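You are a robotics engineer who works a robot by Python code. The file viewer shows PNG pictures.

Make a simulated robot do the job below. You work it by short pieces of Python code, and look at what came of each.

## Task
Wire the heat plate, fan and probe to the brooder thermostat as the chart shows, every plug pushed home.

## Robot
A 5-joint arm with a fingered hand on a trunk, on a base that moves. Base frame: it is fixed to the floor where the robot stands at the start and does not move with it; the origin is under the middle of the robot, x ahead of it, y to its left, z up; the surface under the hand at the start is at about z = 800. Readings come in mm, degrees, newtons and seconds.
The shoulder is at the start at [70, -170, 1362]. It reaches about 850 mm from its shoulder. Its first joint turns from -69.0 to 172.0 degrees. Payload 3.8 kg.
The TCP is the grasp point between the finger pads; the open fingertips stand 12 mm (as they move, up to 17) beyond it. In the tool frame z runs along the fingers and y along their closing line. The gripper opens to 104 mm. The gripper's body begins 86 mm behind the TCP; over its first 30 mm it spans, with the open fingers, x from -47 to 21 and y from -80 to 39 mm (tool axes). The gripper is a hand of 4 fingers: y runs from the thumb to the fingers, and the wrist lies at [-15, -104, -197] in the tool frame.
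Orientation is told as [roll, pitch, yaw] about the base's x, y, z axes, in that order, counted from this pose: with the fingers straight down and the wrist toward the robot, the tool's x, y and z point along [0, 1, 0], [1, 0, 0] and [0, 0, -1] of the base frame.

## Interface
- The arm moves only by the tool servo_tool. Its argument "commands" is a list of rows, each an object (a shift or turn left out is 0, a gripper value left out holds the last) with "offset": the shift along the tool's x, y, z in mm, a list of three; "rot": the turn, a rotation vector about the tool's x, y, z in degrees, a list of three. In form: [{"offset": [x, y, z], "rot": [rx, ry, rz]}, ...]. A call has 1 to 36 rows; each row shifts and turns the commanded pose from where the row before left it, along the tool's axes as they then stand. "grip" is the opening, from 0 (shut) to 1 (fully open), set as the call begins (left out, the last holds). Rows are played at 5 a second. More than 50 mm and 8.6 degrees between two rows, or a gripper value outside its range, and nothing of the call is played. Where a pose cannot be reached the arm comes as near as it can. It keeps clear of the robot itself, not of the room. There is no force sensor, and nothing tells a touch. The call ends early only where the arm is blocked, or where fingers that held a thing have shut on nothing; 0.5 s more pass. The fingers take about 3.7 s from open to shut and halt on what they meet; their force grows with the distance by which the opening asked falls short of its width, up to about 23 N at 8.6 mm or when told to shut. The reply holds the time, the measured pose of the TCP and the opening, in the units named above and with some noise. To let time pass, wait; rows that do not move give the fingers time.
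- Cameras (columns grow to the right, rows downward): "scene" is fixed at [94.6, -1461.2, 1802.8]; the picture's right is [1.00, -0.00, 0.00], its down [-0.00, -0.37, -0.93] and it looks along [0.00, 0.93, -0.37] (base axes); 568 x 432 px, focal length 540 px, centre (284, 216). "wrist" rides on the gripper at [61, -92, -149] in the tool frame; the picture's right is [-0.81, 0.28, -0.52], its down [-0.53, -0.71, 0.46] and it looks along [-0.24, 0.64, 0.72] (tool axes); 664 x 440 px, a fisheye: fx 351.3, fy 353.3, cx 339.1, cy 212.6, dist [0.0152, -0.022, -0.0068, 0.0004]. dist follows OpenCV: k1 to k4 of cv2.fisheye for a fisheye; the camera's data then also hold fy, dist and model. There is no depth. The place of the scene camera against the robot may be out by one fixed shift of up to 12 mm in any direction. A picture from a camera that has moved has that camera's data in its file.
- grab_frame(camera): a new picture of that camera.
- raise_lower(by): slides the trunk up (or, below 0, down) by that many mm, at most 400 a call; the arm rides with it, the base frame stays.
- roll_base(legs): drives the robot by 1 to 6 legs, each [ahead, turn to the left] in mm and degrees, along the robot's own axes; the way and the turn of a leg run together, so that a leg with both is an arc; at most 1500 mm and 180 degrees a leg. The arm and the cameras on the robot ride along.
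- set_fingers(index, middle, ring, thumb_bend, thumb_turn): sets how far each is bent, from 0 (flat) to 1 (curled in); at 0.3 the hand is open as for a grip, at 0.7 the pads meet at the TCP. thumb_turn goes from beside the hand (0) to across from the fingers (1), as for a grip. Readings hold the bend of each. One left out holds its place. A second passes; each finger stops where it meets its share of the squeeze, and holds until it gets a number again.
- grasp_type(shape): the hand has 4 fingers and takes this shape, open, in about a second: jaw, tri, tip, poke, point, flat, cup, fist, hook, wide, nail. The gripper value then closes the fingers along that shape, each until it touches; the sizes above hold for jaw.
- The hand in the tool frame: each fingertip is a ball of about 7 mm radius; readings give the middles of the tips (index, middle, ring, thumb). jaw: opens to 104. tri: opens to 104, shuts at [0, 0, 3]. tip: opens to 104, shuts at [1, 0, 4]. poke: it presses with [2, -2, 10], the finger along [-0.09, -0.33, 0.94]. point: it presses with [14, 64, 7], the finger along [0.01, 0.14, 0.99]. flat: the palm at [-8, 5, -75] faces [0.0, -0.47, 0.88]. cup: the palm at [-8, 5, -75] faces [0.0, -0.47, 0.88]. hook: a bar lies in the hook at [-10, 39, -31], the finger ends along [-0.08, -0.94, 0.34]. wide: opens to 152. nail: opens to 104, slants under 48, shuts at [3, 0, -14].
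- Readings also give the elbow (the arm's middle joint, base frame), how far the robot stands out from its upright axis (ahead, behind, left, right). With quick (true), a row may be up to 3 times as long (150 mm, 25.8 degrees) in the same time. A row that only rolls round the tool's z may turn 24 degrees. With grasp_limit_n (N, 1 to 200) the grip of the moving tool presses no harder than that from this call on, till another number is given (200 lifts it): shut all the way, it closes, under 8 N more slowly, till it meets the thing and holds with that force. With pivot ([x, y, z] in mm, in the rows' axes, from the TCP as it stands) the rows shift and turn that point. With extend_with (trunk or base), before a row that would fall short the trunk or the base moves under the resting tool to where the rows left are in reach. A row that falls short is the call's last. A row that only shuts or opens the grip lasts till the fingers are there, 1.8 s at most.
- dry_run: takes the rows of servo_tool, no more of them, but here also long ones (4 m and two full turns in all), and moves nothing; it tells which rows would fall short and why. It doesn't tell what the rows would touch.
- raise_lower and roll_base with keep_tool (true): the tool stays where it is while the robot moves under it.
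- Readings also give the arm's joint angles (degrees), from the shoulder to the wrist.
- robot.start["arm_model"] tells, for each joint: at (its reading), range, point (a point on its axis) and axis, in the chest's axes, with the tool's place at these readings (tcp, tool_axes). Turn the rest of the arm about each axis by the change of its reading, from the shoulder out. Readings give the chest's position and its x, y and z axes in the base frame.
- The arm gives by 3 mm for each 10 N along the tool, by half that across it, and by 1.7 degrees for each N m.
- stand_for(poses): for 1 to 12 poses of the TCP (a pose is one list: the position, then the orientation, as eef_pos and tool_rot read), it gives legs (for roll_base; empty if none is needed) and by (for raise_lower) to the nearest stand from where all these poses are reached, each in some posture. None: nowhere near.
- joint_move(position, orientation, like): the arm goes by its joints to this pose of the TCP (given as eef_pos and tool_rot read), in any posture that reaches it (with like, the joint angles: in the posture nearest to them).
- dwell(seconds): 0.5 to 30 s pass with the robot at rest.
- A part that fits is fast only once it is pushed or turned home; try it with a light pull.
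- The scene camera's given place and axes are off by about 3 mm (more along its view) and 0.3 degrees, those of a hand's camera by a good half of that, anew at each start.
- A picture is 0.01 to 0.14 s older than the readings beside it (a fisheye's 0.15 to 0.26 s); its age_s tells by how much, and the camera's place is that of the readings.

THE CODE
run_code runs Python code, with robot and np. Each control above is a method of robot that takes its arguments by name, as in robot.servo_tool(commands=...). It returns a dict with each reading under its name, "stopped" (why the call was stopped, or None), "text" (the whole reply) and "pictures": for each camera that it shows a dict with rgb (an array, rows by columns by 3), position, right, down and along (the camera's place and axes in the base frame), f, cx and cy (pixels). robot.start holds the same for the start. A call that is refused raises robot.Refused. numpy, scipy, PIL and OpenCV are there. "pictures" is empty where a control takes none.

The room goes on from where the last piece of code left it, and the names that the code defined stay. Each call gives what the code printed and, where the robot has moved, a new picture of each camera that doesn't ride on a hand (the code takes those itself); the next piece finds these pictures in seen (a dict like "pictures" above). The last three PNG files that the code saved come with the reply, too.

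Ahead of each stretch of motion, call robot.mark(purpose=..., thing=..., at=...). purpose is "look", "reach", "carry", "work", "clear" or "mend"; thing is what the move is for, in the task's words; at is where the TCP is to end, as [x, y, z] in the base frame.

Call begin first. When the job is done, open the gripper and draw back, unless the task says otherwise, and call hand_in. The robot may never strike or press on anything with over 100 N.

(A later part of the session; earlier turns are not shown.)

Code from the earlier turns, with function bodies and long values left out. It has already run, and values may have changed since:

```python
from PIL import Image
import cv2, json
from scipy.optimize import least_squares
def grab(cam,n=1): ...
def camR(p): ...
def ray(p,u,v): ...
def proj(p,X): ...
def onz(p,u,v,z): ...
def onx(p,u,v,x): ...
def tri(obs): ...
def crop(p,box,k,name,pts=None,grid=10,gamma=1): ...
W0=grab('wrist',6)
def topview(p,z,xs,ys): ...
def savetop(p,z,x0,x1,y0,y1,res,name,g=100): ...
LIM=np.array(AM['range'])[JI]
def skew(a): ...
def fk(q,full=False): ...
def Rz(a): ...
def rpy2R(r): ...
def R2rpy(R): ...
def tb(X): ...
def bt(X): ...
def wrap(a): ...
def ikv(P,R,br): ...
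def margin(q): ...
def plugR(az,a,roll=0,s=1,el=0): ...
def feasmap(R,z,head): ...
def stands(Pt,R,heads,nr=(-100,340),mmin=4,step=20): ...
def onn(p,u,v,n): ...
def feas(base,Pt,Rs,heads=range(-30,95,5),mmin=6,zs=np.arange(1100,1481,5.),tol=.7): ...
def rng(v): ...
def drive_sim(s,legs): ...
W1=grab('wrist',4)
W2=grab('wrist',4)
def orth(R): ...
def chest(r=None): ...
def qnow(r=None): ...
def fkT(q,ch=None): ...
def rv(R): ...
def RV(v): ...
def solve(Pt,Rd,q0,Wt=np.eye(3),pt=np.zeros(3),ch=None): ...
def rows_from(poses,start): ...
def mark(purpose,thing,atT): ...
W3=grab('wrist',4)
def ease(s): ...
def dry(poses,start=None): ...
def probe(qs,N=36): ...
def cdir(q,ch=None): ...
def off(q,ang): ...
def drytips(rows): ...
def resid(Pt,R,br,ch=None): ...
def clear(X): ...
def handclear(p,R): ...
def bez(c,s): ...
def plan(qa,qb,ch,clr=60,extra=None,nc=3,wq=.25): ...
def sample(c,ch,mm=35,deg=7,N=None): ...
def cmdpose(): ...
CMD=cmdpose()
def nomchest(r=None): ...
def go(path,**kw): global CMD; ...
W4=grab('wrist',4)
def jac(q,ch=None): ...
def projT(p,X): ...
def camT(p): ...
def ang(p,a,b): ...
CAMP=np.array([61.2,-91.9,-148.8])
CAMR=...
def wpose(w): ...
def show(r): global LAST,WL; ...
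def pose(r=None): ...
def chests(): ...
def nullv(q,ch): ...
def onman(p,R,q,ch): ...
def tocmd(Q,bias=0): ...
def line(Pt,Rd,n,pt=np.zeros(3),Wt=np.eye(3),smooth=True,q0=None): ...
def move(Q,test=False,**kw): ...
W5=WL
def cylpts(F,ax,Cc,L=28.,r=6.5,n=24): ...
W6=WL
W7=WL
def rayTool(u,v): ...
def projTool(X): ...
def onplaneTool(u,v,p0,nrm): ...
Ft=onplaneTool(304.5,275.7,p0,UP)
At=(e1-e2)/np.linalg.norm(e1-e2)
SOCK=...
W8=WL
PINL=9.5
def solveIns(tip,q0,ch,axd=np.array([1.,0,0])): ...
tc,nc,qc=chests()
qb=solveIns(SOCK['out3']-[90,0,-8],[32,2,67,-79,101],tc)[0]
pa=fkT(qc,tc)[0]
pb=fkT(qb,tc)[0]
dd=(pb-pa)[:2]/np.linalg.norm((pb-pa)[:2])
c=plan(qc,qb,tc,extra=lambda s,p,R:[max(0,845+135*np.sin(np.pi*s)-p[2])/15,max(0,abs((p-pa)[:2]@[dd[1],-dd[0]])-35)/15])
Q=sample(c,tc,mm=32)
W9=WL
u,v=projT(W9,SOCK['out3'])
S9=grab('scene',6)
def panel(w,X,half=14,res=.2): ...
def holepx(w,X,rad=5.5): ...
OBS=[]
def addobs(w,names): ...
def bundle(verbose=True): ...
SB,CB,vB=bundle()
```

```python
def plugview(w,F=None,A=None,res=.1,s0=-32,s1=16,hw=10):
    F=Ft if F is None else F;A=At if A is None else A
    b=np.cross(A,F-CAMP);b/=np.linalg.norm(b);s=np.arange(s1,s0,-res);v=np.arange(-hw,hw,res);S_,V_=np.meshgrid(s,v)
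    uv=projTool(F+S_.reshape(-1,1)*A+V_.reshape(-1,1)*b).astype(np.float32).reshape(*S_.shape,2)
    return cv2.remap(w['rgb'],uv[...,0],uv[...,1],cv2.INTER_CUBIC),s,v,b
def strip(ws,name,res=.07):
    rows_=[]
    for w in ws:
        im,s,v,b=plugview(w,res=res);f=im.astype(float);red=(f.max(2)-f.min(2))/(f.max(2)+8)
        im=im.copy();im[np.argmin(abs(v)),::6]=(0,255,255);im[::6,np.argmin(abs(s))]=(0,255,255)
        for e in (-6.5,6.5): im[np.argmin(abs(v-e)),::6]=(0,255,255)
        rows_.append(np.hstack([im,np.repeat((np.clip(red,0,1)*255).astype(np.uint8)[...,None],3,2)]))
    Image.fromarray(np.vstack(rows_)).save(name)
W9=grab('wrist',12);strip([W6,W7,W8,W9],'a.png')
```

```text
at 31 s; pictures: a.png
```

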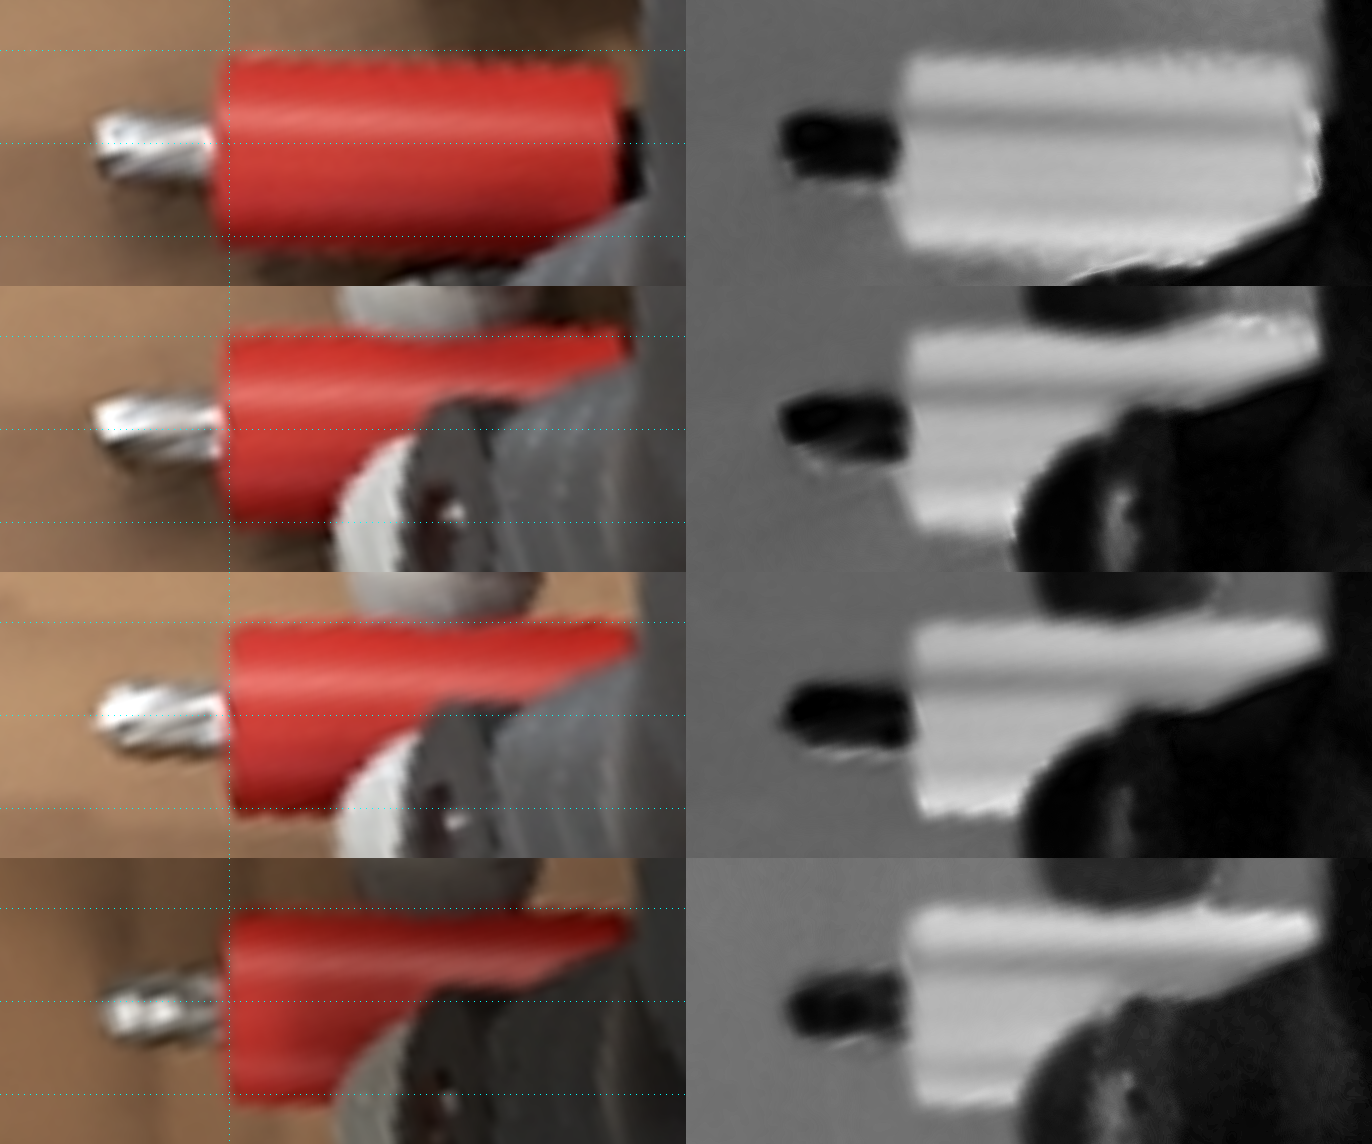

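```python
b=plugview(W9)[3];Ft=Ft+.6*b+.3*At;PINL=9.
AXD=Rz(-.4)[:,0]
def anchor(Pest=None):
    """fix the local model at the present pose"""
    global TC,NC,QM
    C,RC=chest();P,R=wpose(WL)
    P=(P+tb(LAST['eef_pos']))/2 if Pest is None else Pest
    q=least_squares(lambda x:np.r_[rv(fkT(x)[1]@R.T)*10,x-qnow()],qnow()).x
    C=C+P-fkT(q)[0];z=1362.8+126-LAST['trunk travel left (down, up)'][1]
    TC=(C,RC);NC=(np.r_[(C-RC[:,2]*z)[:2],C[2]-170*max(RC[2,0],0)],Rz(np.degrees(np.arctan2(RC[1,0],RC[0,0]))));QM=q
def chests(): return TC,NC,QM
def pose(r=None): return fkT(QM,TC)
def go(path,**kw):
    global CMD
    r=robot.servo_tool(commands=rows_from(path,CMD),**kw);CMD=path[-1];show(r)
    extra=[l for l in r['text'].split('\n') if l.split(':')[0] not in ('t','eef_pos','tool_rot','gripper_width','shape','bend','fingertips','joint angles','elbow','trunk travel left (down, up)','robot x, y, heading','stands out','chest position','chest axes',"joints allow a turn about the tool's z of")]
    print('  tilt',np.degrees(chest()[1][2,:2]),'tips',r['fingertips'][0],r['fingertips'][3],extra);return r
def move(Q,test=False,force=False,**kw):
    global QM
    want=fkT(Q[-1],TC);path=tocmd(Q);w,t=dry(path,CMD)
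    if w or test: print('DRY:',t.split('\n')[0])
    if test or (w and not force): return False
    r=go(path,**kw);QM=np.array(Q[-1]);P,R=wpose(WL)
    print('  minus want: cam',P-want[0],'eef',tb(r['eef_pos'])-want[0],'fk',fkT(qnow(),TC)[0]-want[0],'rot',rv(R@want[1].T));return True
def sockTool(name):
    """socket in the tool frame, from the last picture of the bundle"""
    p=CB[-1];return CAMP+CAMR@(camR(p).T@(bt(SB[name])-p['position']))
def mcam(w=None):
    """the last picture with the model's position"""
    w=dict(w or WL);P,R=pose();Rm=wpose(w)[1];w['position']=bt(P+Rm@CAMP);return w
def insline(tip,n,smooth=True):
    P,R=pose();t0=P+R@(Ft+PINL*At);a0=R@At;Q=[];q=QM
    for i in range(1,n+1):
        s=i/n;s=(ease(s)+s)/2 if smooth else s;a=a0+(AXD-a0)*s
        q=solveIns(t0+(tip-t0)*s,q,TC,a/np.linalg.norm(a))[0];Q.append(q)
    return Q
anchor();P,R=pose();TGT=P+R@sockTool('out3');print(TGT)
move(insline(TGT-15*AXD,7))
W10=WL;addobs(W10,['out1','out2','out3']);SB,CB,vB=bundle();P,R=pose();print('socket now',P+wpose(WL)[1]@sockTool('out3'),tb(onz(mcam(),*OBS[-1][1]['out3'],TGT[2])))
crop(W10,(200,190,400,440),4,'a.png',pts=list(OBS[-1][1].values()));strip([W9,W10],'b.png');crop(W10,(0,0,664,440),2,'c.png',grid=50)
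```

```text
[857.41 331.02 844.48]
  offset model [ 0.13  0.97 -0.04 -0.04  0.   -0.02] rest [-0.75  0.53 -0.04  0.    0.36  0.38]
t 32.8 stop None tcpT [815.46 327.57 847.55] (read [0.69 0.48 0.55] ) w 6.8 q [ 27.6   2.2  74.3 -83.  101.3] chestT [ 191.67  537.72 1300.1 ] trunk 191.0 hT -4.06
  tilt [0.78 0.01] tips [0.9, 10.6, 3.6] [0.1, -11.9, 3.2] []
  minus want: cam [-1.16  0.13  0.66] eef [-0.48  0.61  1.2 ] fk [-1.65  1.1   0.88] rot [-0.01  0.09  0.26]
code32:12: RuntimeWarning: invalid value encountered in divide
  r_=np.hypot(T-c[0],Z-c[1]);ref=np.median(g[(r_>4.8)&(r_<6)]);wt=np.maximum(0,ref*.9-g)*(r_<rad);c=np.array([(wt*T).sum(),(wt*Z).sum()])/wt.sum()
numpy/_core/fromnumeric.py:3860: RuntimeWarning: Mean of empty slice.
  return _methods._mean(a, axis=axis, dtype=dtype,
numpy/_core/_methods.py:144: RuntimeWarning: invalid value encountered in divide
  ret = ret.dtype.type(ret / rcount)
{'out1': [nan, nan], 'out2': [233.8, 360.4], 'out3': [260.3, 262.1]}
Traceback (most recent call last):
  File "code34", line 40, in <module>
    W10=WL;addobs(W10,['out1','out2','out3']);SB,CB,vB=bundle();P,R=pose();print('socket now',P+wpose(WL)[1]@sockTool('out3'),tb(onz(mcam(),*OBS[-1][1]['out3'],TGT[2])))
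                                                       ~~~~~~^^
  File "code32", line 32, in bundle
    s=least_squares(f,v0);v=s.x;sd=np.sqrt(np.diag(np.linalg.inv(s.jac.T@s.jac)))
ValueError: Residuals are not finite in the initial point.
at 33 s; pictures: scene
```

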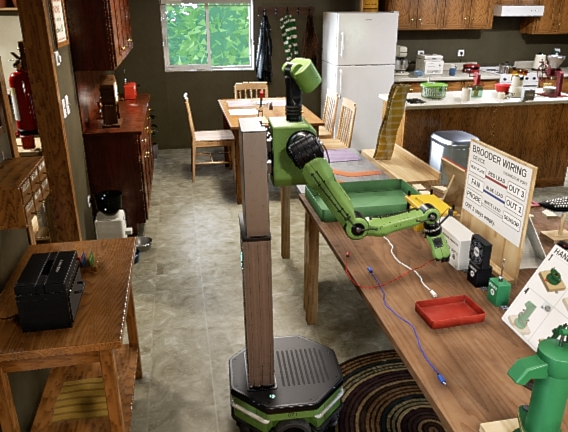

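```python
OBS.pop()
def holepx(w,X,rad=5.5):
    X=np.array(X,float);best=None
    a=np.arange(-7,7.01,.2);rr=np.hypot(*np.meshgrid(a,a));k=(rr<3.2)*-1./(rr<3.2).sum()+((rr>4.3)&(rr<6.8))*1./((rr>4.3)&(rr<6.8)).sum()
    im,T,Z=panel(w,X,half=22);g=im.mean(2).astype(np.float32)
    s=cv2.filter2D(g,-1,k.astype(np.float32));s[np.hypot(T/5,Z/13)>1]=-1e9;i=np.unravel_index(s.argmax(),s.shape);c=np.array([T[i],Z[i]])
    for it in range(8):
        r_=np.hypot(T-c[0],Z-c[1]);ref=np.median(g[(r_>4.8)&(r_<6)]);wt=np.maximum(0,ref*.85-g)*(r_<rad);c=np.array([(wt*T).sum(),(wt*Z).sum()])/wt.sum()
    return projT(w,X+[0,*c])
addobs(W10,['out2','out3','fan']);SB,CB,vB=bundle();P,R=pose();Rm=wpose(WL)[1]
print('socket now',P+Rm@sockTool('out3'),tb(onz(mcam(),*OBS[-1][1]['out3'],TGT[2])),'tip',P+Rm@(Ft+PINL*At))
crop(W10,(230,230,370,320),9,'a.png',pts=list(OBS[-1][1].values()));strip([W9,W10],'b.png');crop(W10,(0,0,664,440),2,'c.png',grid=50,pts=list(OBS[-1][1].values()))
```

```text
{'out2': [233.8, 360.4], 'out3': [260.2, 262.0], 'fan': [336.6, 30.5]}
cost 12.8 spacing 59.99 0.17 slope deg 0.39 mount [ 0.57  0.68  2.08 -0.06 -0.19 -0.05] [0.73 0.57 1.59 0.09 0.1  0.09] last cam shift [-0.6   0.15  0.59]
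{'out3': [856.8, 332.0, 843.6], 'out2': [857.2, 392.0, 843.6], 'out1': [857.7, 452.0, 843.6], 'sensor': [858.1, 512.0, 843.6], 'heat': [860.3, 732.5, 843.6], 'fan': [855.9, 187.2, 843.8], 'probe': [855.4, 47.8, 843.6]}
socket now [858.66 330.97 844.29] [858.62 330.94 844.48] tip [842.39 331.24 844.44]
at 33 s; pictures: a.png, b.png, c.png
```

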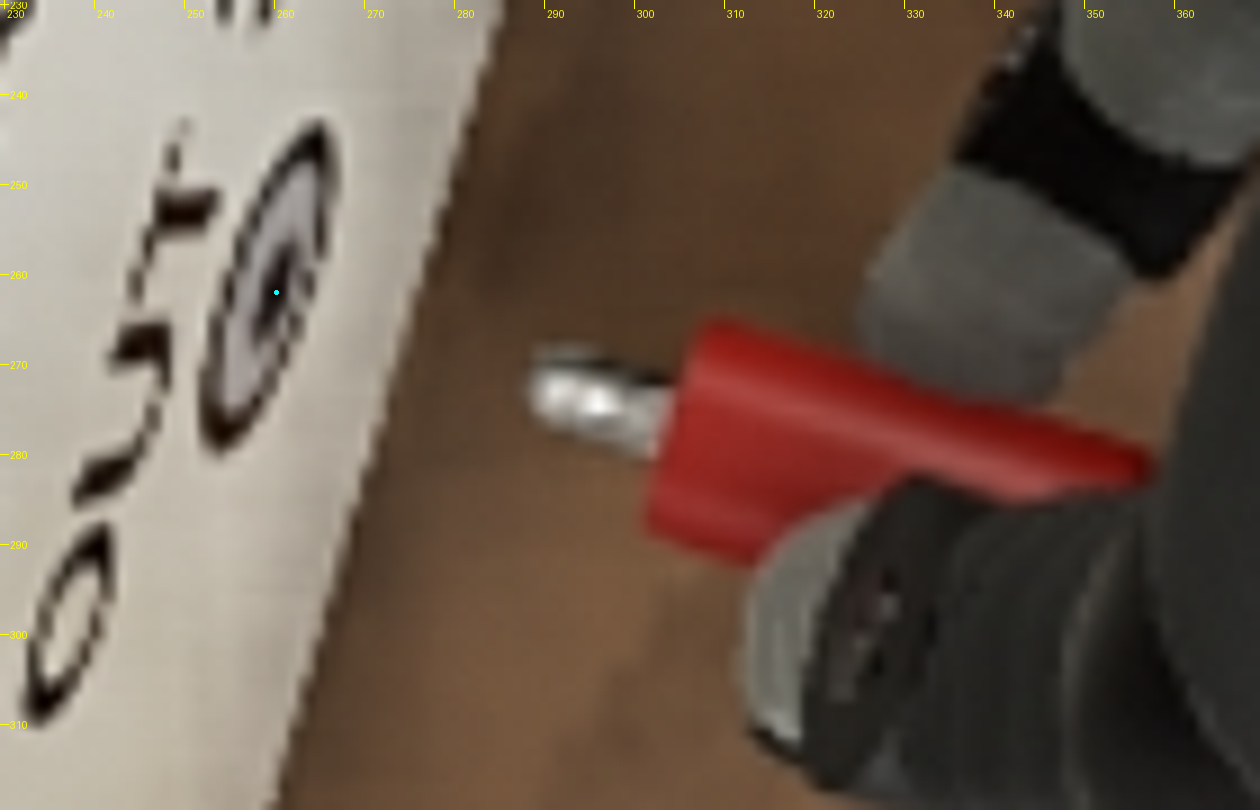

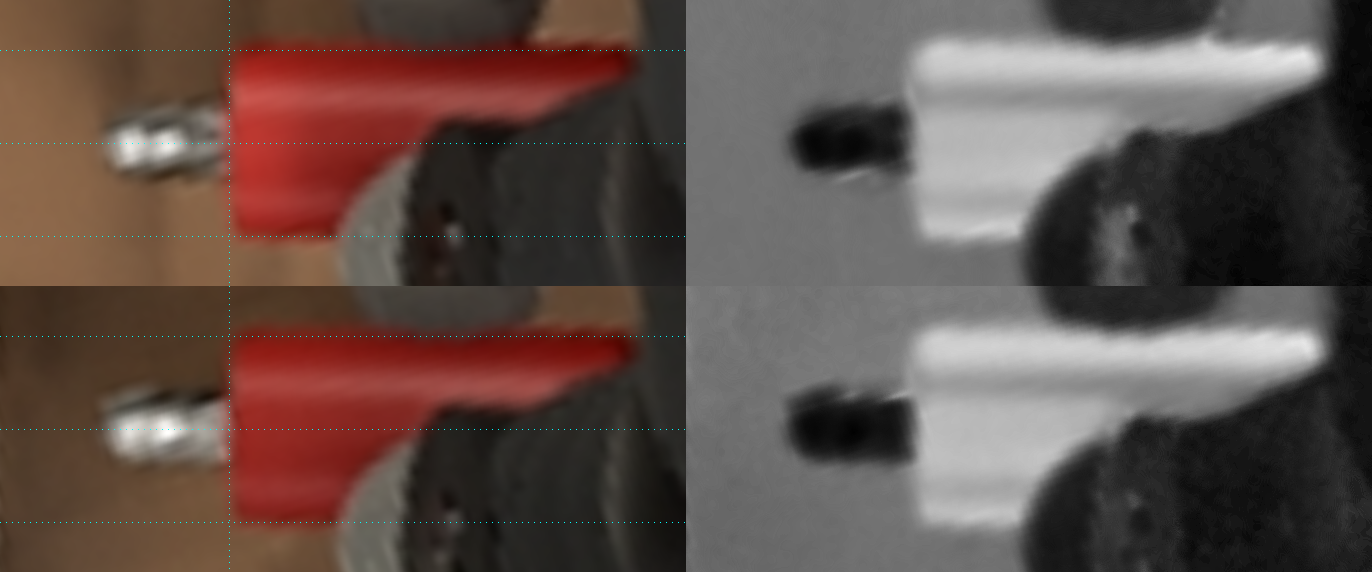

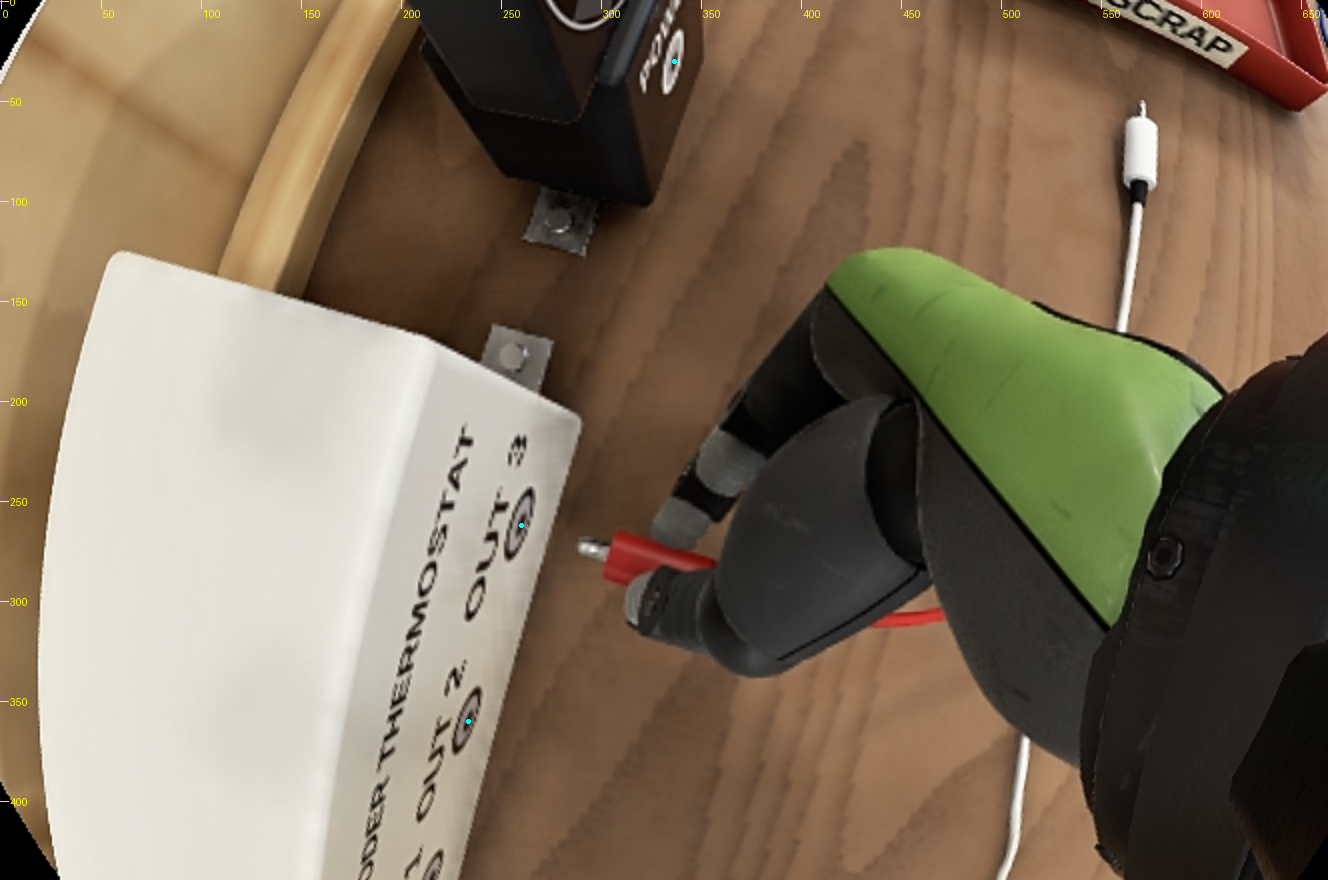

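```python
def adj(w):
    p=dict(w);Rc=camR(w);p['position']=w['position']+Rc@vB[14:17];p['right'],p['down'],p['along']=(Rc@RV(vB[17:20])).T;return p
def blobc(w,u,v,rad,fn):
    a=w['rgb'].astype(float);yy,xx=np.mgrid[:a.shape[0],:a.shape[1]];m=(fn(a)&(np.hypot(xx-u,yy-v)<rad)).astype(np.uint8)
    m=cv2.morphologyEx(m,cv2.MORPH_OPEN,cv2.getStructuringElement(cv2.MORPH_ELLIPSE,(7,7)))>0;return xx[m].mean(),yy[m].mean()
wh=lambda a:(a.min(2)>135)
ob=[(CB[i],*blobc(OBS[i][0],u,v,28,wh)) for i,(u,v) in ((1,(248,348)),(2,(268,340)),(3,(482,51)),(4,(570,76)))]
print([o[1:] for o in ob]);X,e=tri(ob);print('white body',tb(X),e)
X,e=tri([(adj(W0),34.5,208.3),(adj(W4),276.8,336.8),(adj(W5),300.7,289.2),(adj(W6),303.8,276)]);print('red front',tb(X),e)
for z in (805.5,806.5,807.5):
    Xz=onz(adj(W7),304.5,275.7,z);print(z,np.linalg.norm(Xz-adj(W7)['position']),np.linalg.norm(Ft-CAMP))
```

```text
[(np.float64(248.5282392026578), np.float64(347.9667774086379)), (np.float64(268.9125295508274), np.float64(340.3498817966903)), (np.float64(482.2071129707113), np.float64(48.36610878661088)), (np.float64(570.2818371607516), np.float64(74.10855949895615))]
white body [679.24 134.61 806.35] [0.1774151926934519, 0.16255432890303598, 0.3722491179493785, 0.29290545343135993]
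red front [ 466.98 -173.07  805.67] [0.3937847312623633, 1.2994511680874614, 1.2533090566927538, 0.8234681818306656]
805.5 190.90861090389348 189.57150789565353
806.5 189.77643415052538 189.57150789565353
807.5 188.64425739715725 189.57150789565353
at 33 s; pictures: none, as the robot has not moved
```

```python
Ft=Ft+.6*(Ft-CAMP)/np.linalg.norm(Ft-CAMP)-.15*b
TGT=P+R@sockTool('out3');print(TGT)
mark('work','push red plug into OUT 3',TGT-[16,0,0])
move(insline(TGT+4.5*AXD,6))
W11=WL;crop(W11,(260,235,370,320),11,'a.png');strip([W10,W11],'b.png')
```

```text
[858.68 330.78 844.36]
  offset model [ 0.12  0.89 -0.03 -0.05  0.   -0.02] rest [-0.61  0.43 -0.03  0.    0.29  0.31]
t 34.5 stop None tcpT [833.58 326.22 847.47] (read [-0.14  2.64  0.63] ) w 6.7 q [ 31.4   2.   67.7 -80.4 101.2] chestT [ 191.94  538.08 1300.4 ] trunk 191.0 hT -4.07
  tilt [0.82 0.02] tips [0.6, 10.3, 4.0] [-0.5, -10.0, 1.7] []
  minus want: cam [-3.73 -0.91  0.1 ] eef [-3.87  1.73  0.73] fk [-3.29  1.44 -0.69] rot [-0.11  0.33  0.41]
at 34 s; pictures: scene, a.png, b.png
```

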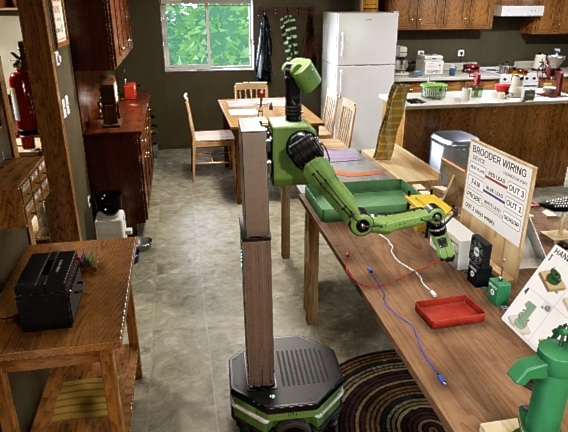

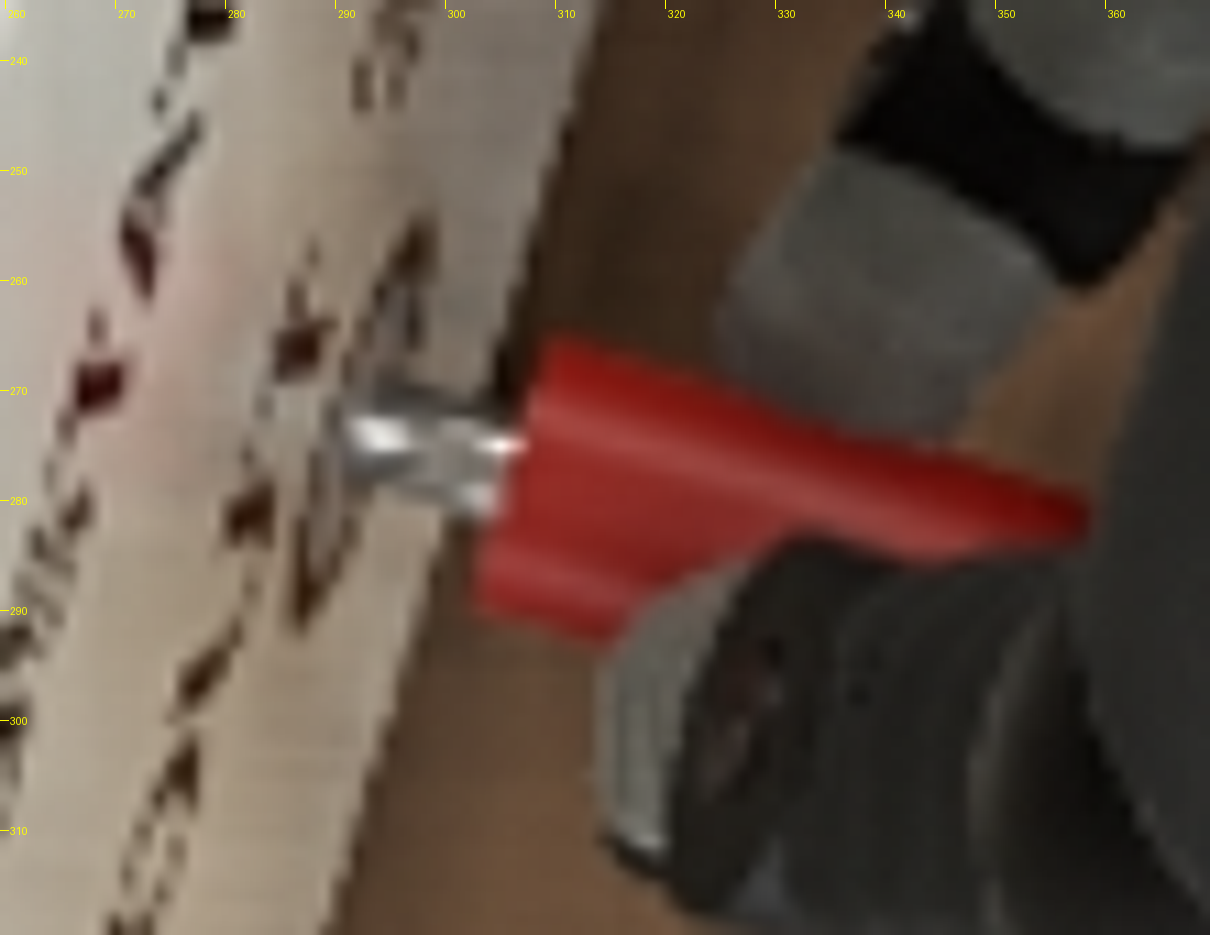

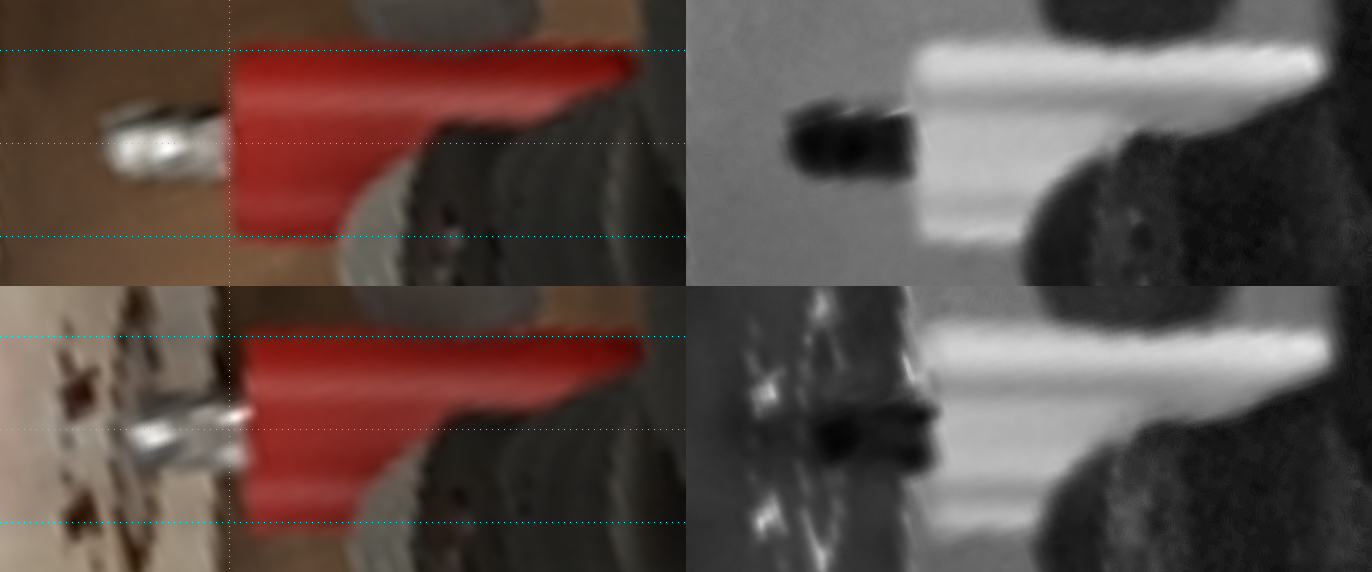

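```python
move(insline(TGT+8.5*AXD,3))
W12=WL;crop(W12,(260,235,370,320),11,'a.png');strip([W10,W11,W12],'b.png')
```

```text
offset model [ 0.13  0.89 -0.02 -0.05  0.   -0.02] rest [-0.6   0.42 -0.03  0.    0.28  0.3 ]
t 35.5 stop None tcpT [835.33 326.9  847.3 ] (read [-0.03  0.04  0.3 ] ) w 5.3 q [ 32.2   2.   66.3 -80.2 101.2] chestT [ 191.59  536.82 1299.9 ] trunk 191.0 hT -4.08
  tilt [0.87 0.04] tips [0.6, 10.3, 4.0] [-1.8, -9.7, 3.0] []
  minus want: cam [-5.98 -0.19 -0.06] eef [-6.01 -0.15  0.23] fk [-4.74  1.1  -1.41] rot [-0.01  0.57  0.33]
at 36 s; pictures: scene, a.png, b.png
```

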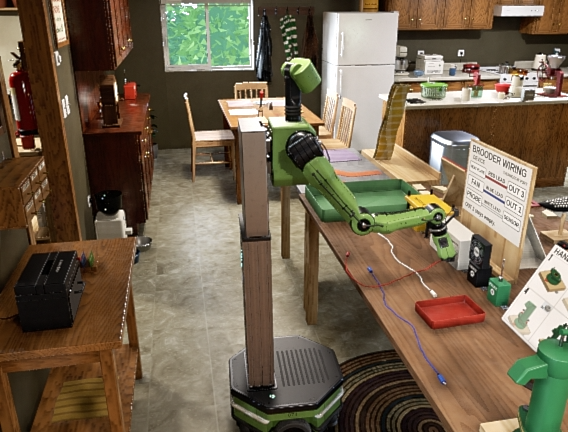

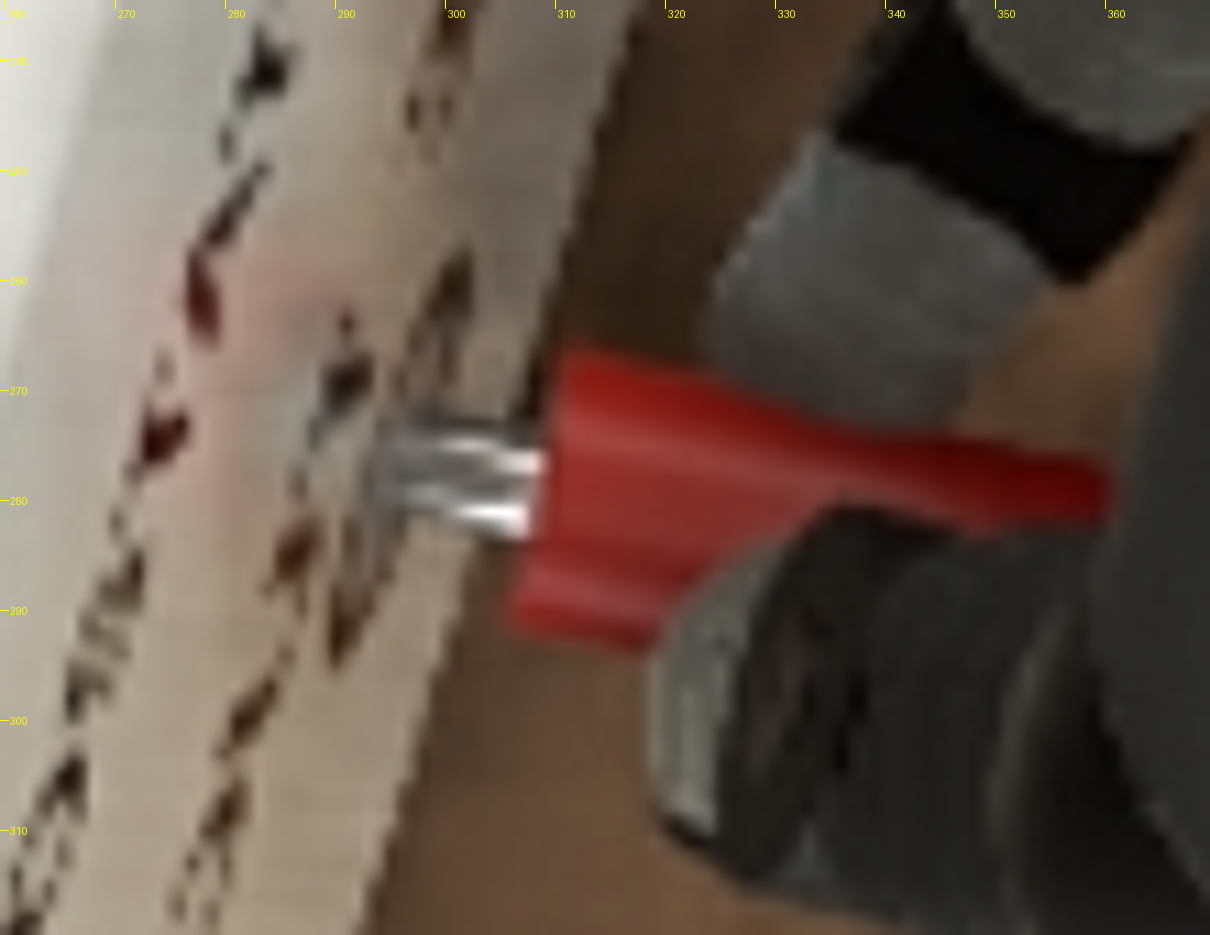

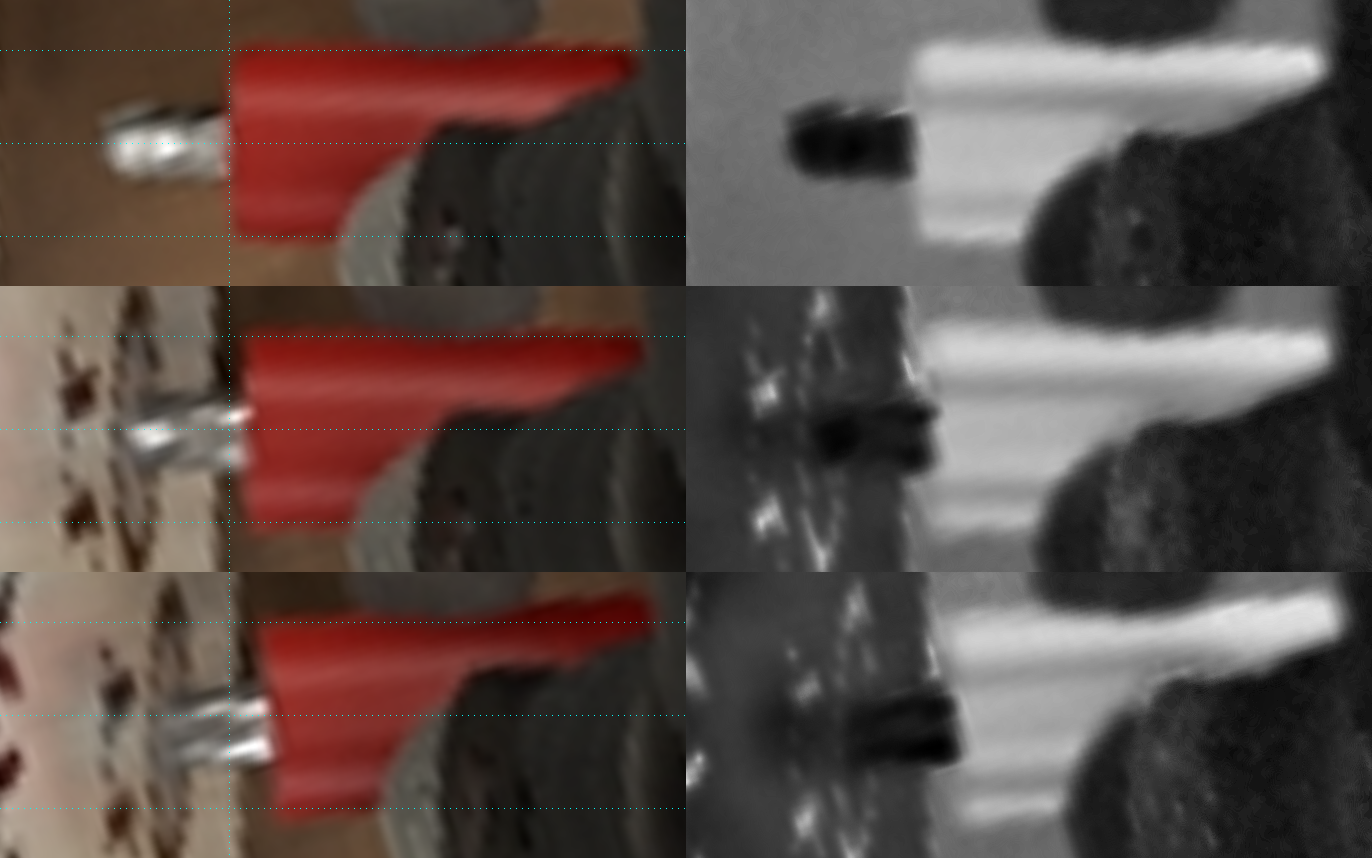

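```python
W12=grab('wrist',20);S12=grab('scene',10)
ims=[plugview(w,res=.04,s0=-6,s1=13,hw=13)[0] for w in (W10,W11,W12)]
Image.fromarray(np.clip(np.hstack(ims).astype(float)*1.35,0,255).astype(np.uint8)).save('a.png')
crop(S12,(425,225,475,275),18,'b.png',pts=[453.3,256.3],gamma=.7)
crop(W9,(140,205,180,245),24,'c.png')
```

```text
at 36 s; pictures: a.png, b.png, c.png
```

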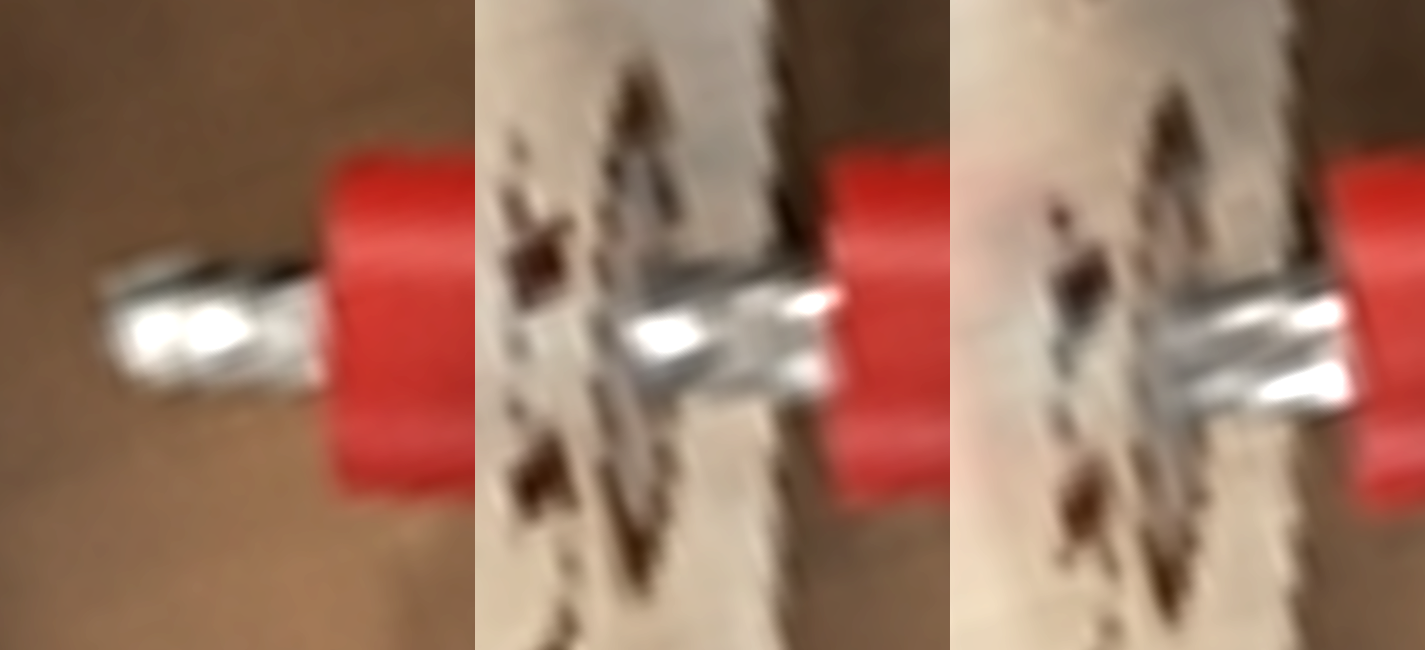

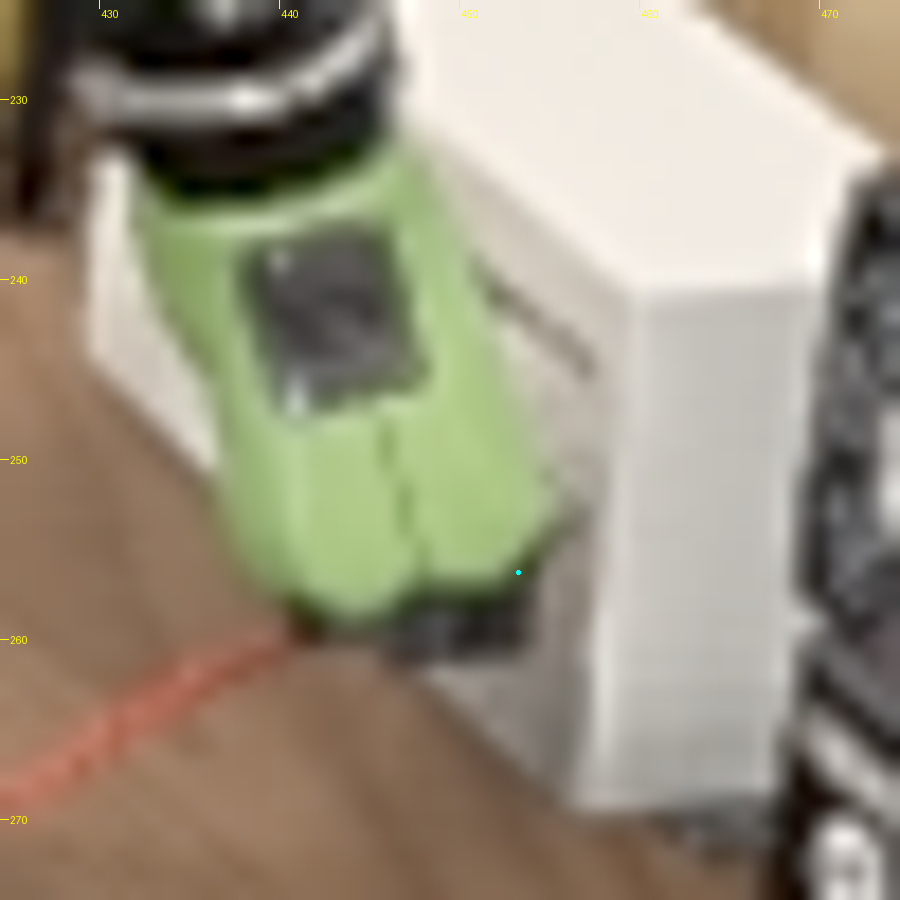

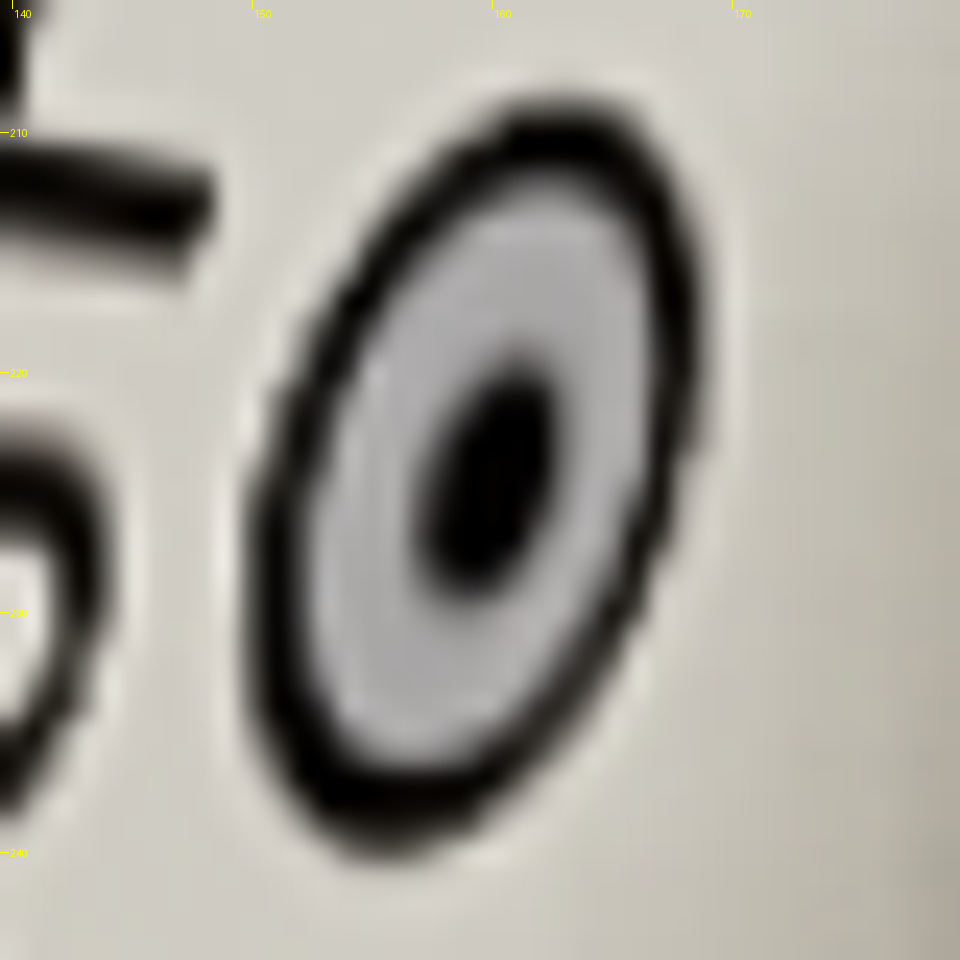

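```python
mark('mend','red plug at OUT 3',TGT-[28,0,0])
move(insline(TGT-2.*AXD+[0,0,-.5],3))
W13=grab('wrist',10);strip([W10,W12,W13],'b.png')
ims=[plugview(w,res=.04,s0=-6,s1=16,hw=13)[0] for w in (W12,W13)]
Image.fromarray(np.clip(np.hstack(ims).astype(float)*1.35,0,255).astype(np.uint8)).save('a.png')
```

```text
offset model [ 0.13  0.88 -0.02 -0.05  0.   -0.02] rest [-0.6   0.42 -0.03  0.    0.28  0.3 ]
t 36.7 stop None tcpT [829.84 327.34 847.15] (read [1.43 0.83 0.25] ) w 6.9 q [ 30.5   2.   69.2 -80.8 101.2] chestT [ 193.08  537.64 1299.8 ] trunk 191.0 hT -4.03
  tilt [ 0.8  -0.01] tips [0.7, 9.8, 3.6] [0.7, -11.6, 3.4] []
  minus want: cam [-0.97  0.16  0.28] eef [0.45 1.   0.52] fk [-0.58  1.88 -0.1 ] rot [-0.16  0.1   0.32]
at 37 s; pictures: scene, b.png, a.png
```

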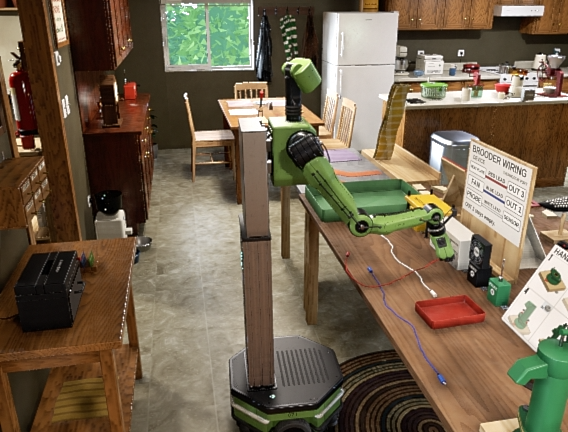

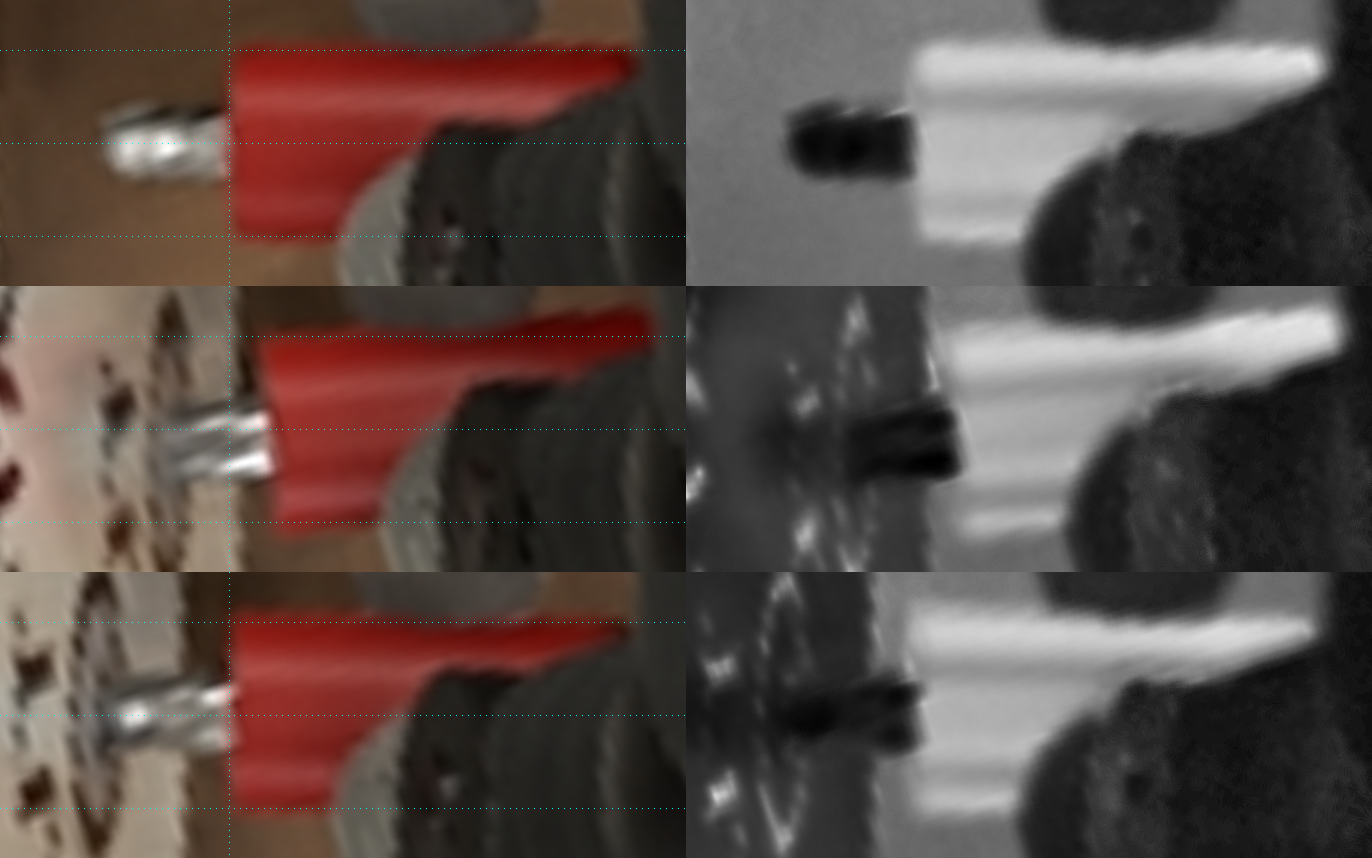

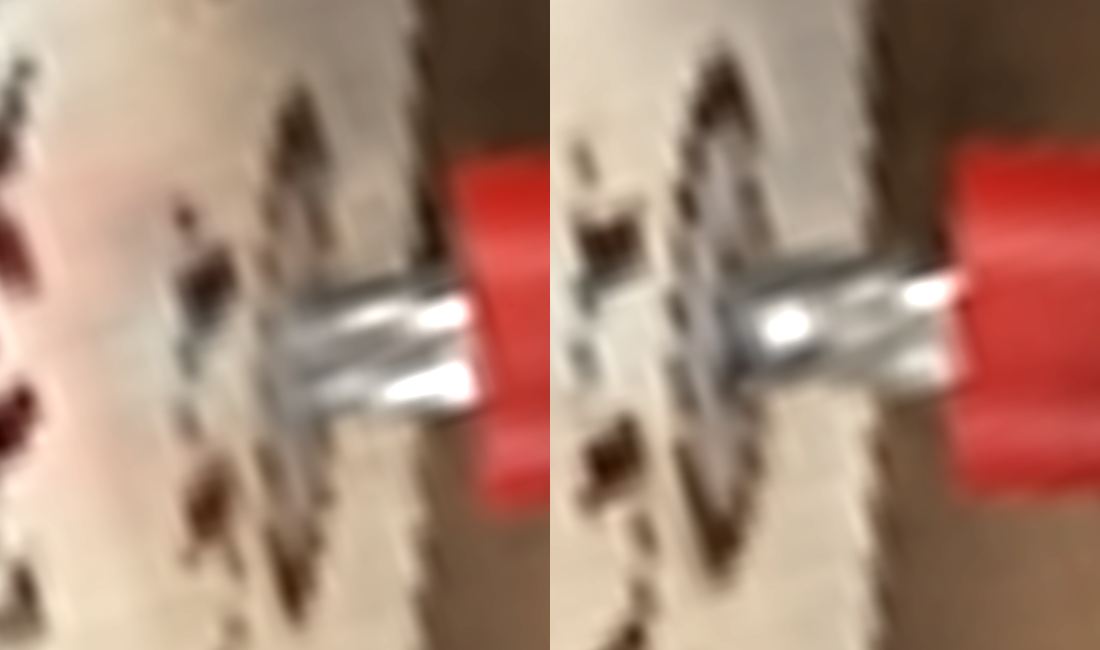

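```python
def insway(tips,n=2):
    P,R=pose();t0=P+R@(Ft+PINL*At);Q=[];q=QM
    for tip,k in tips:
        for i in range(1,k+1):
            q=solveIns(t0+(tip-t0)*i/k,q,TC,AXD)[0];Q.append(q)
        t0=tip
    return Q
def zoom(ws,name='a.png',g=1.3):
    ims=[plugview(w,res=.05,s0=-9,s1=14,hw=14)[0] for w in ws]
    Image.fromarray(np.clip(np.hstack(ims).astype(float)*g,0,255).astype(np.uint8)).save(name)
mark('work','push red plug into OUT 3',TGT-[16,0,0])
T2=TGT+[0,-.2,-1.9]
move(insway([(T2-2.*AXD,2),(T2+6*AXD,4)]))
W14=grab('wrist',8);strip([W10,W12,W14],'b.png');zoom([W11,W12,W14])
```

```text
offset model [ 0.12  0.89 -0.03 -0.05  0.   -0.02] rest [-0.59  0.42 -0.03  0.    0.28  0.3 ]
t 37.9 stop stopped in row 5: the held thing left the tool; the commanded pose is now the measured one tcpT [833.41 328.27 844.6 ] (read [0.56 0.16 0.1 ] ) w 0.0 q [ 31.2   2.   67.5 -79.9 101.2] chestT [ 193.23  537.41 1299.8 ] trunk 190.0 hT -4.06
  tilt [0.79 0.01] tips [1.7, 5.4, 4.0] [0.4, -5.7, 3.3] ['stopped in row 5: the held thing left the tool; the commanded pose is now the measured one']
  minus want: cam [-5.4   1.36 -0.87] eef [-4.84  1.53 -0.77] fk [-5.26  1.65 -1.33] rot [-0.07  0.26  0.28]
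at 38 s; pictures: scene, b.png, a.png
```

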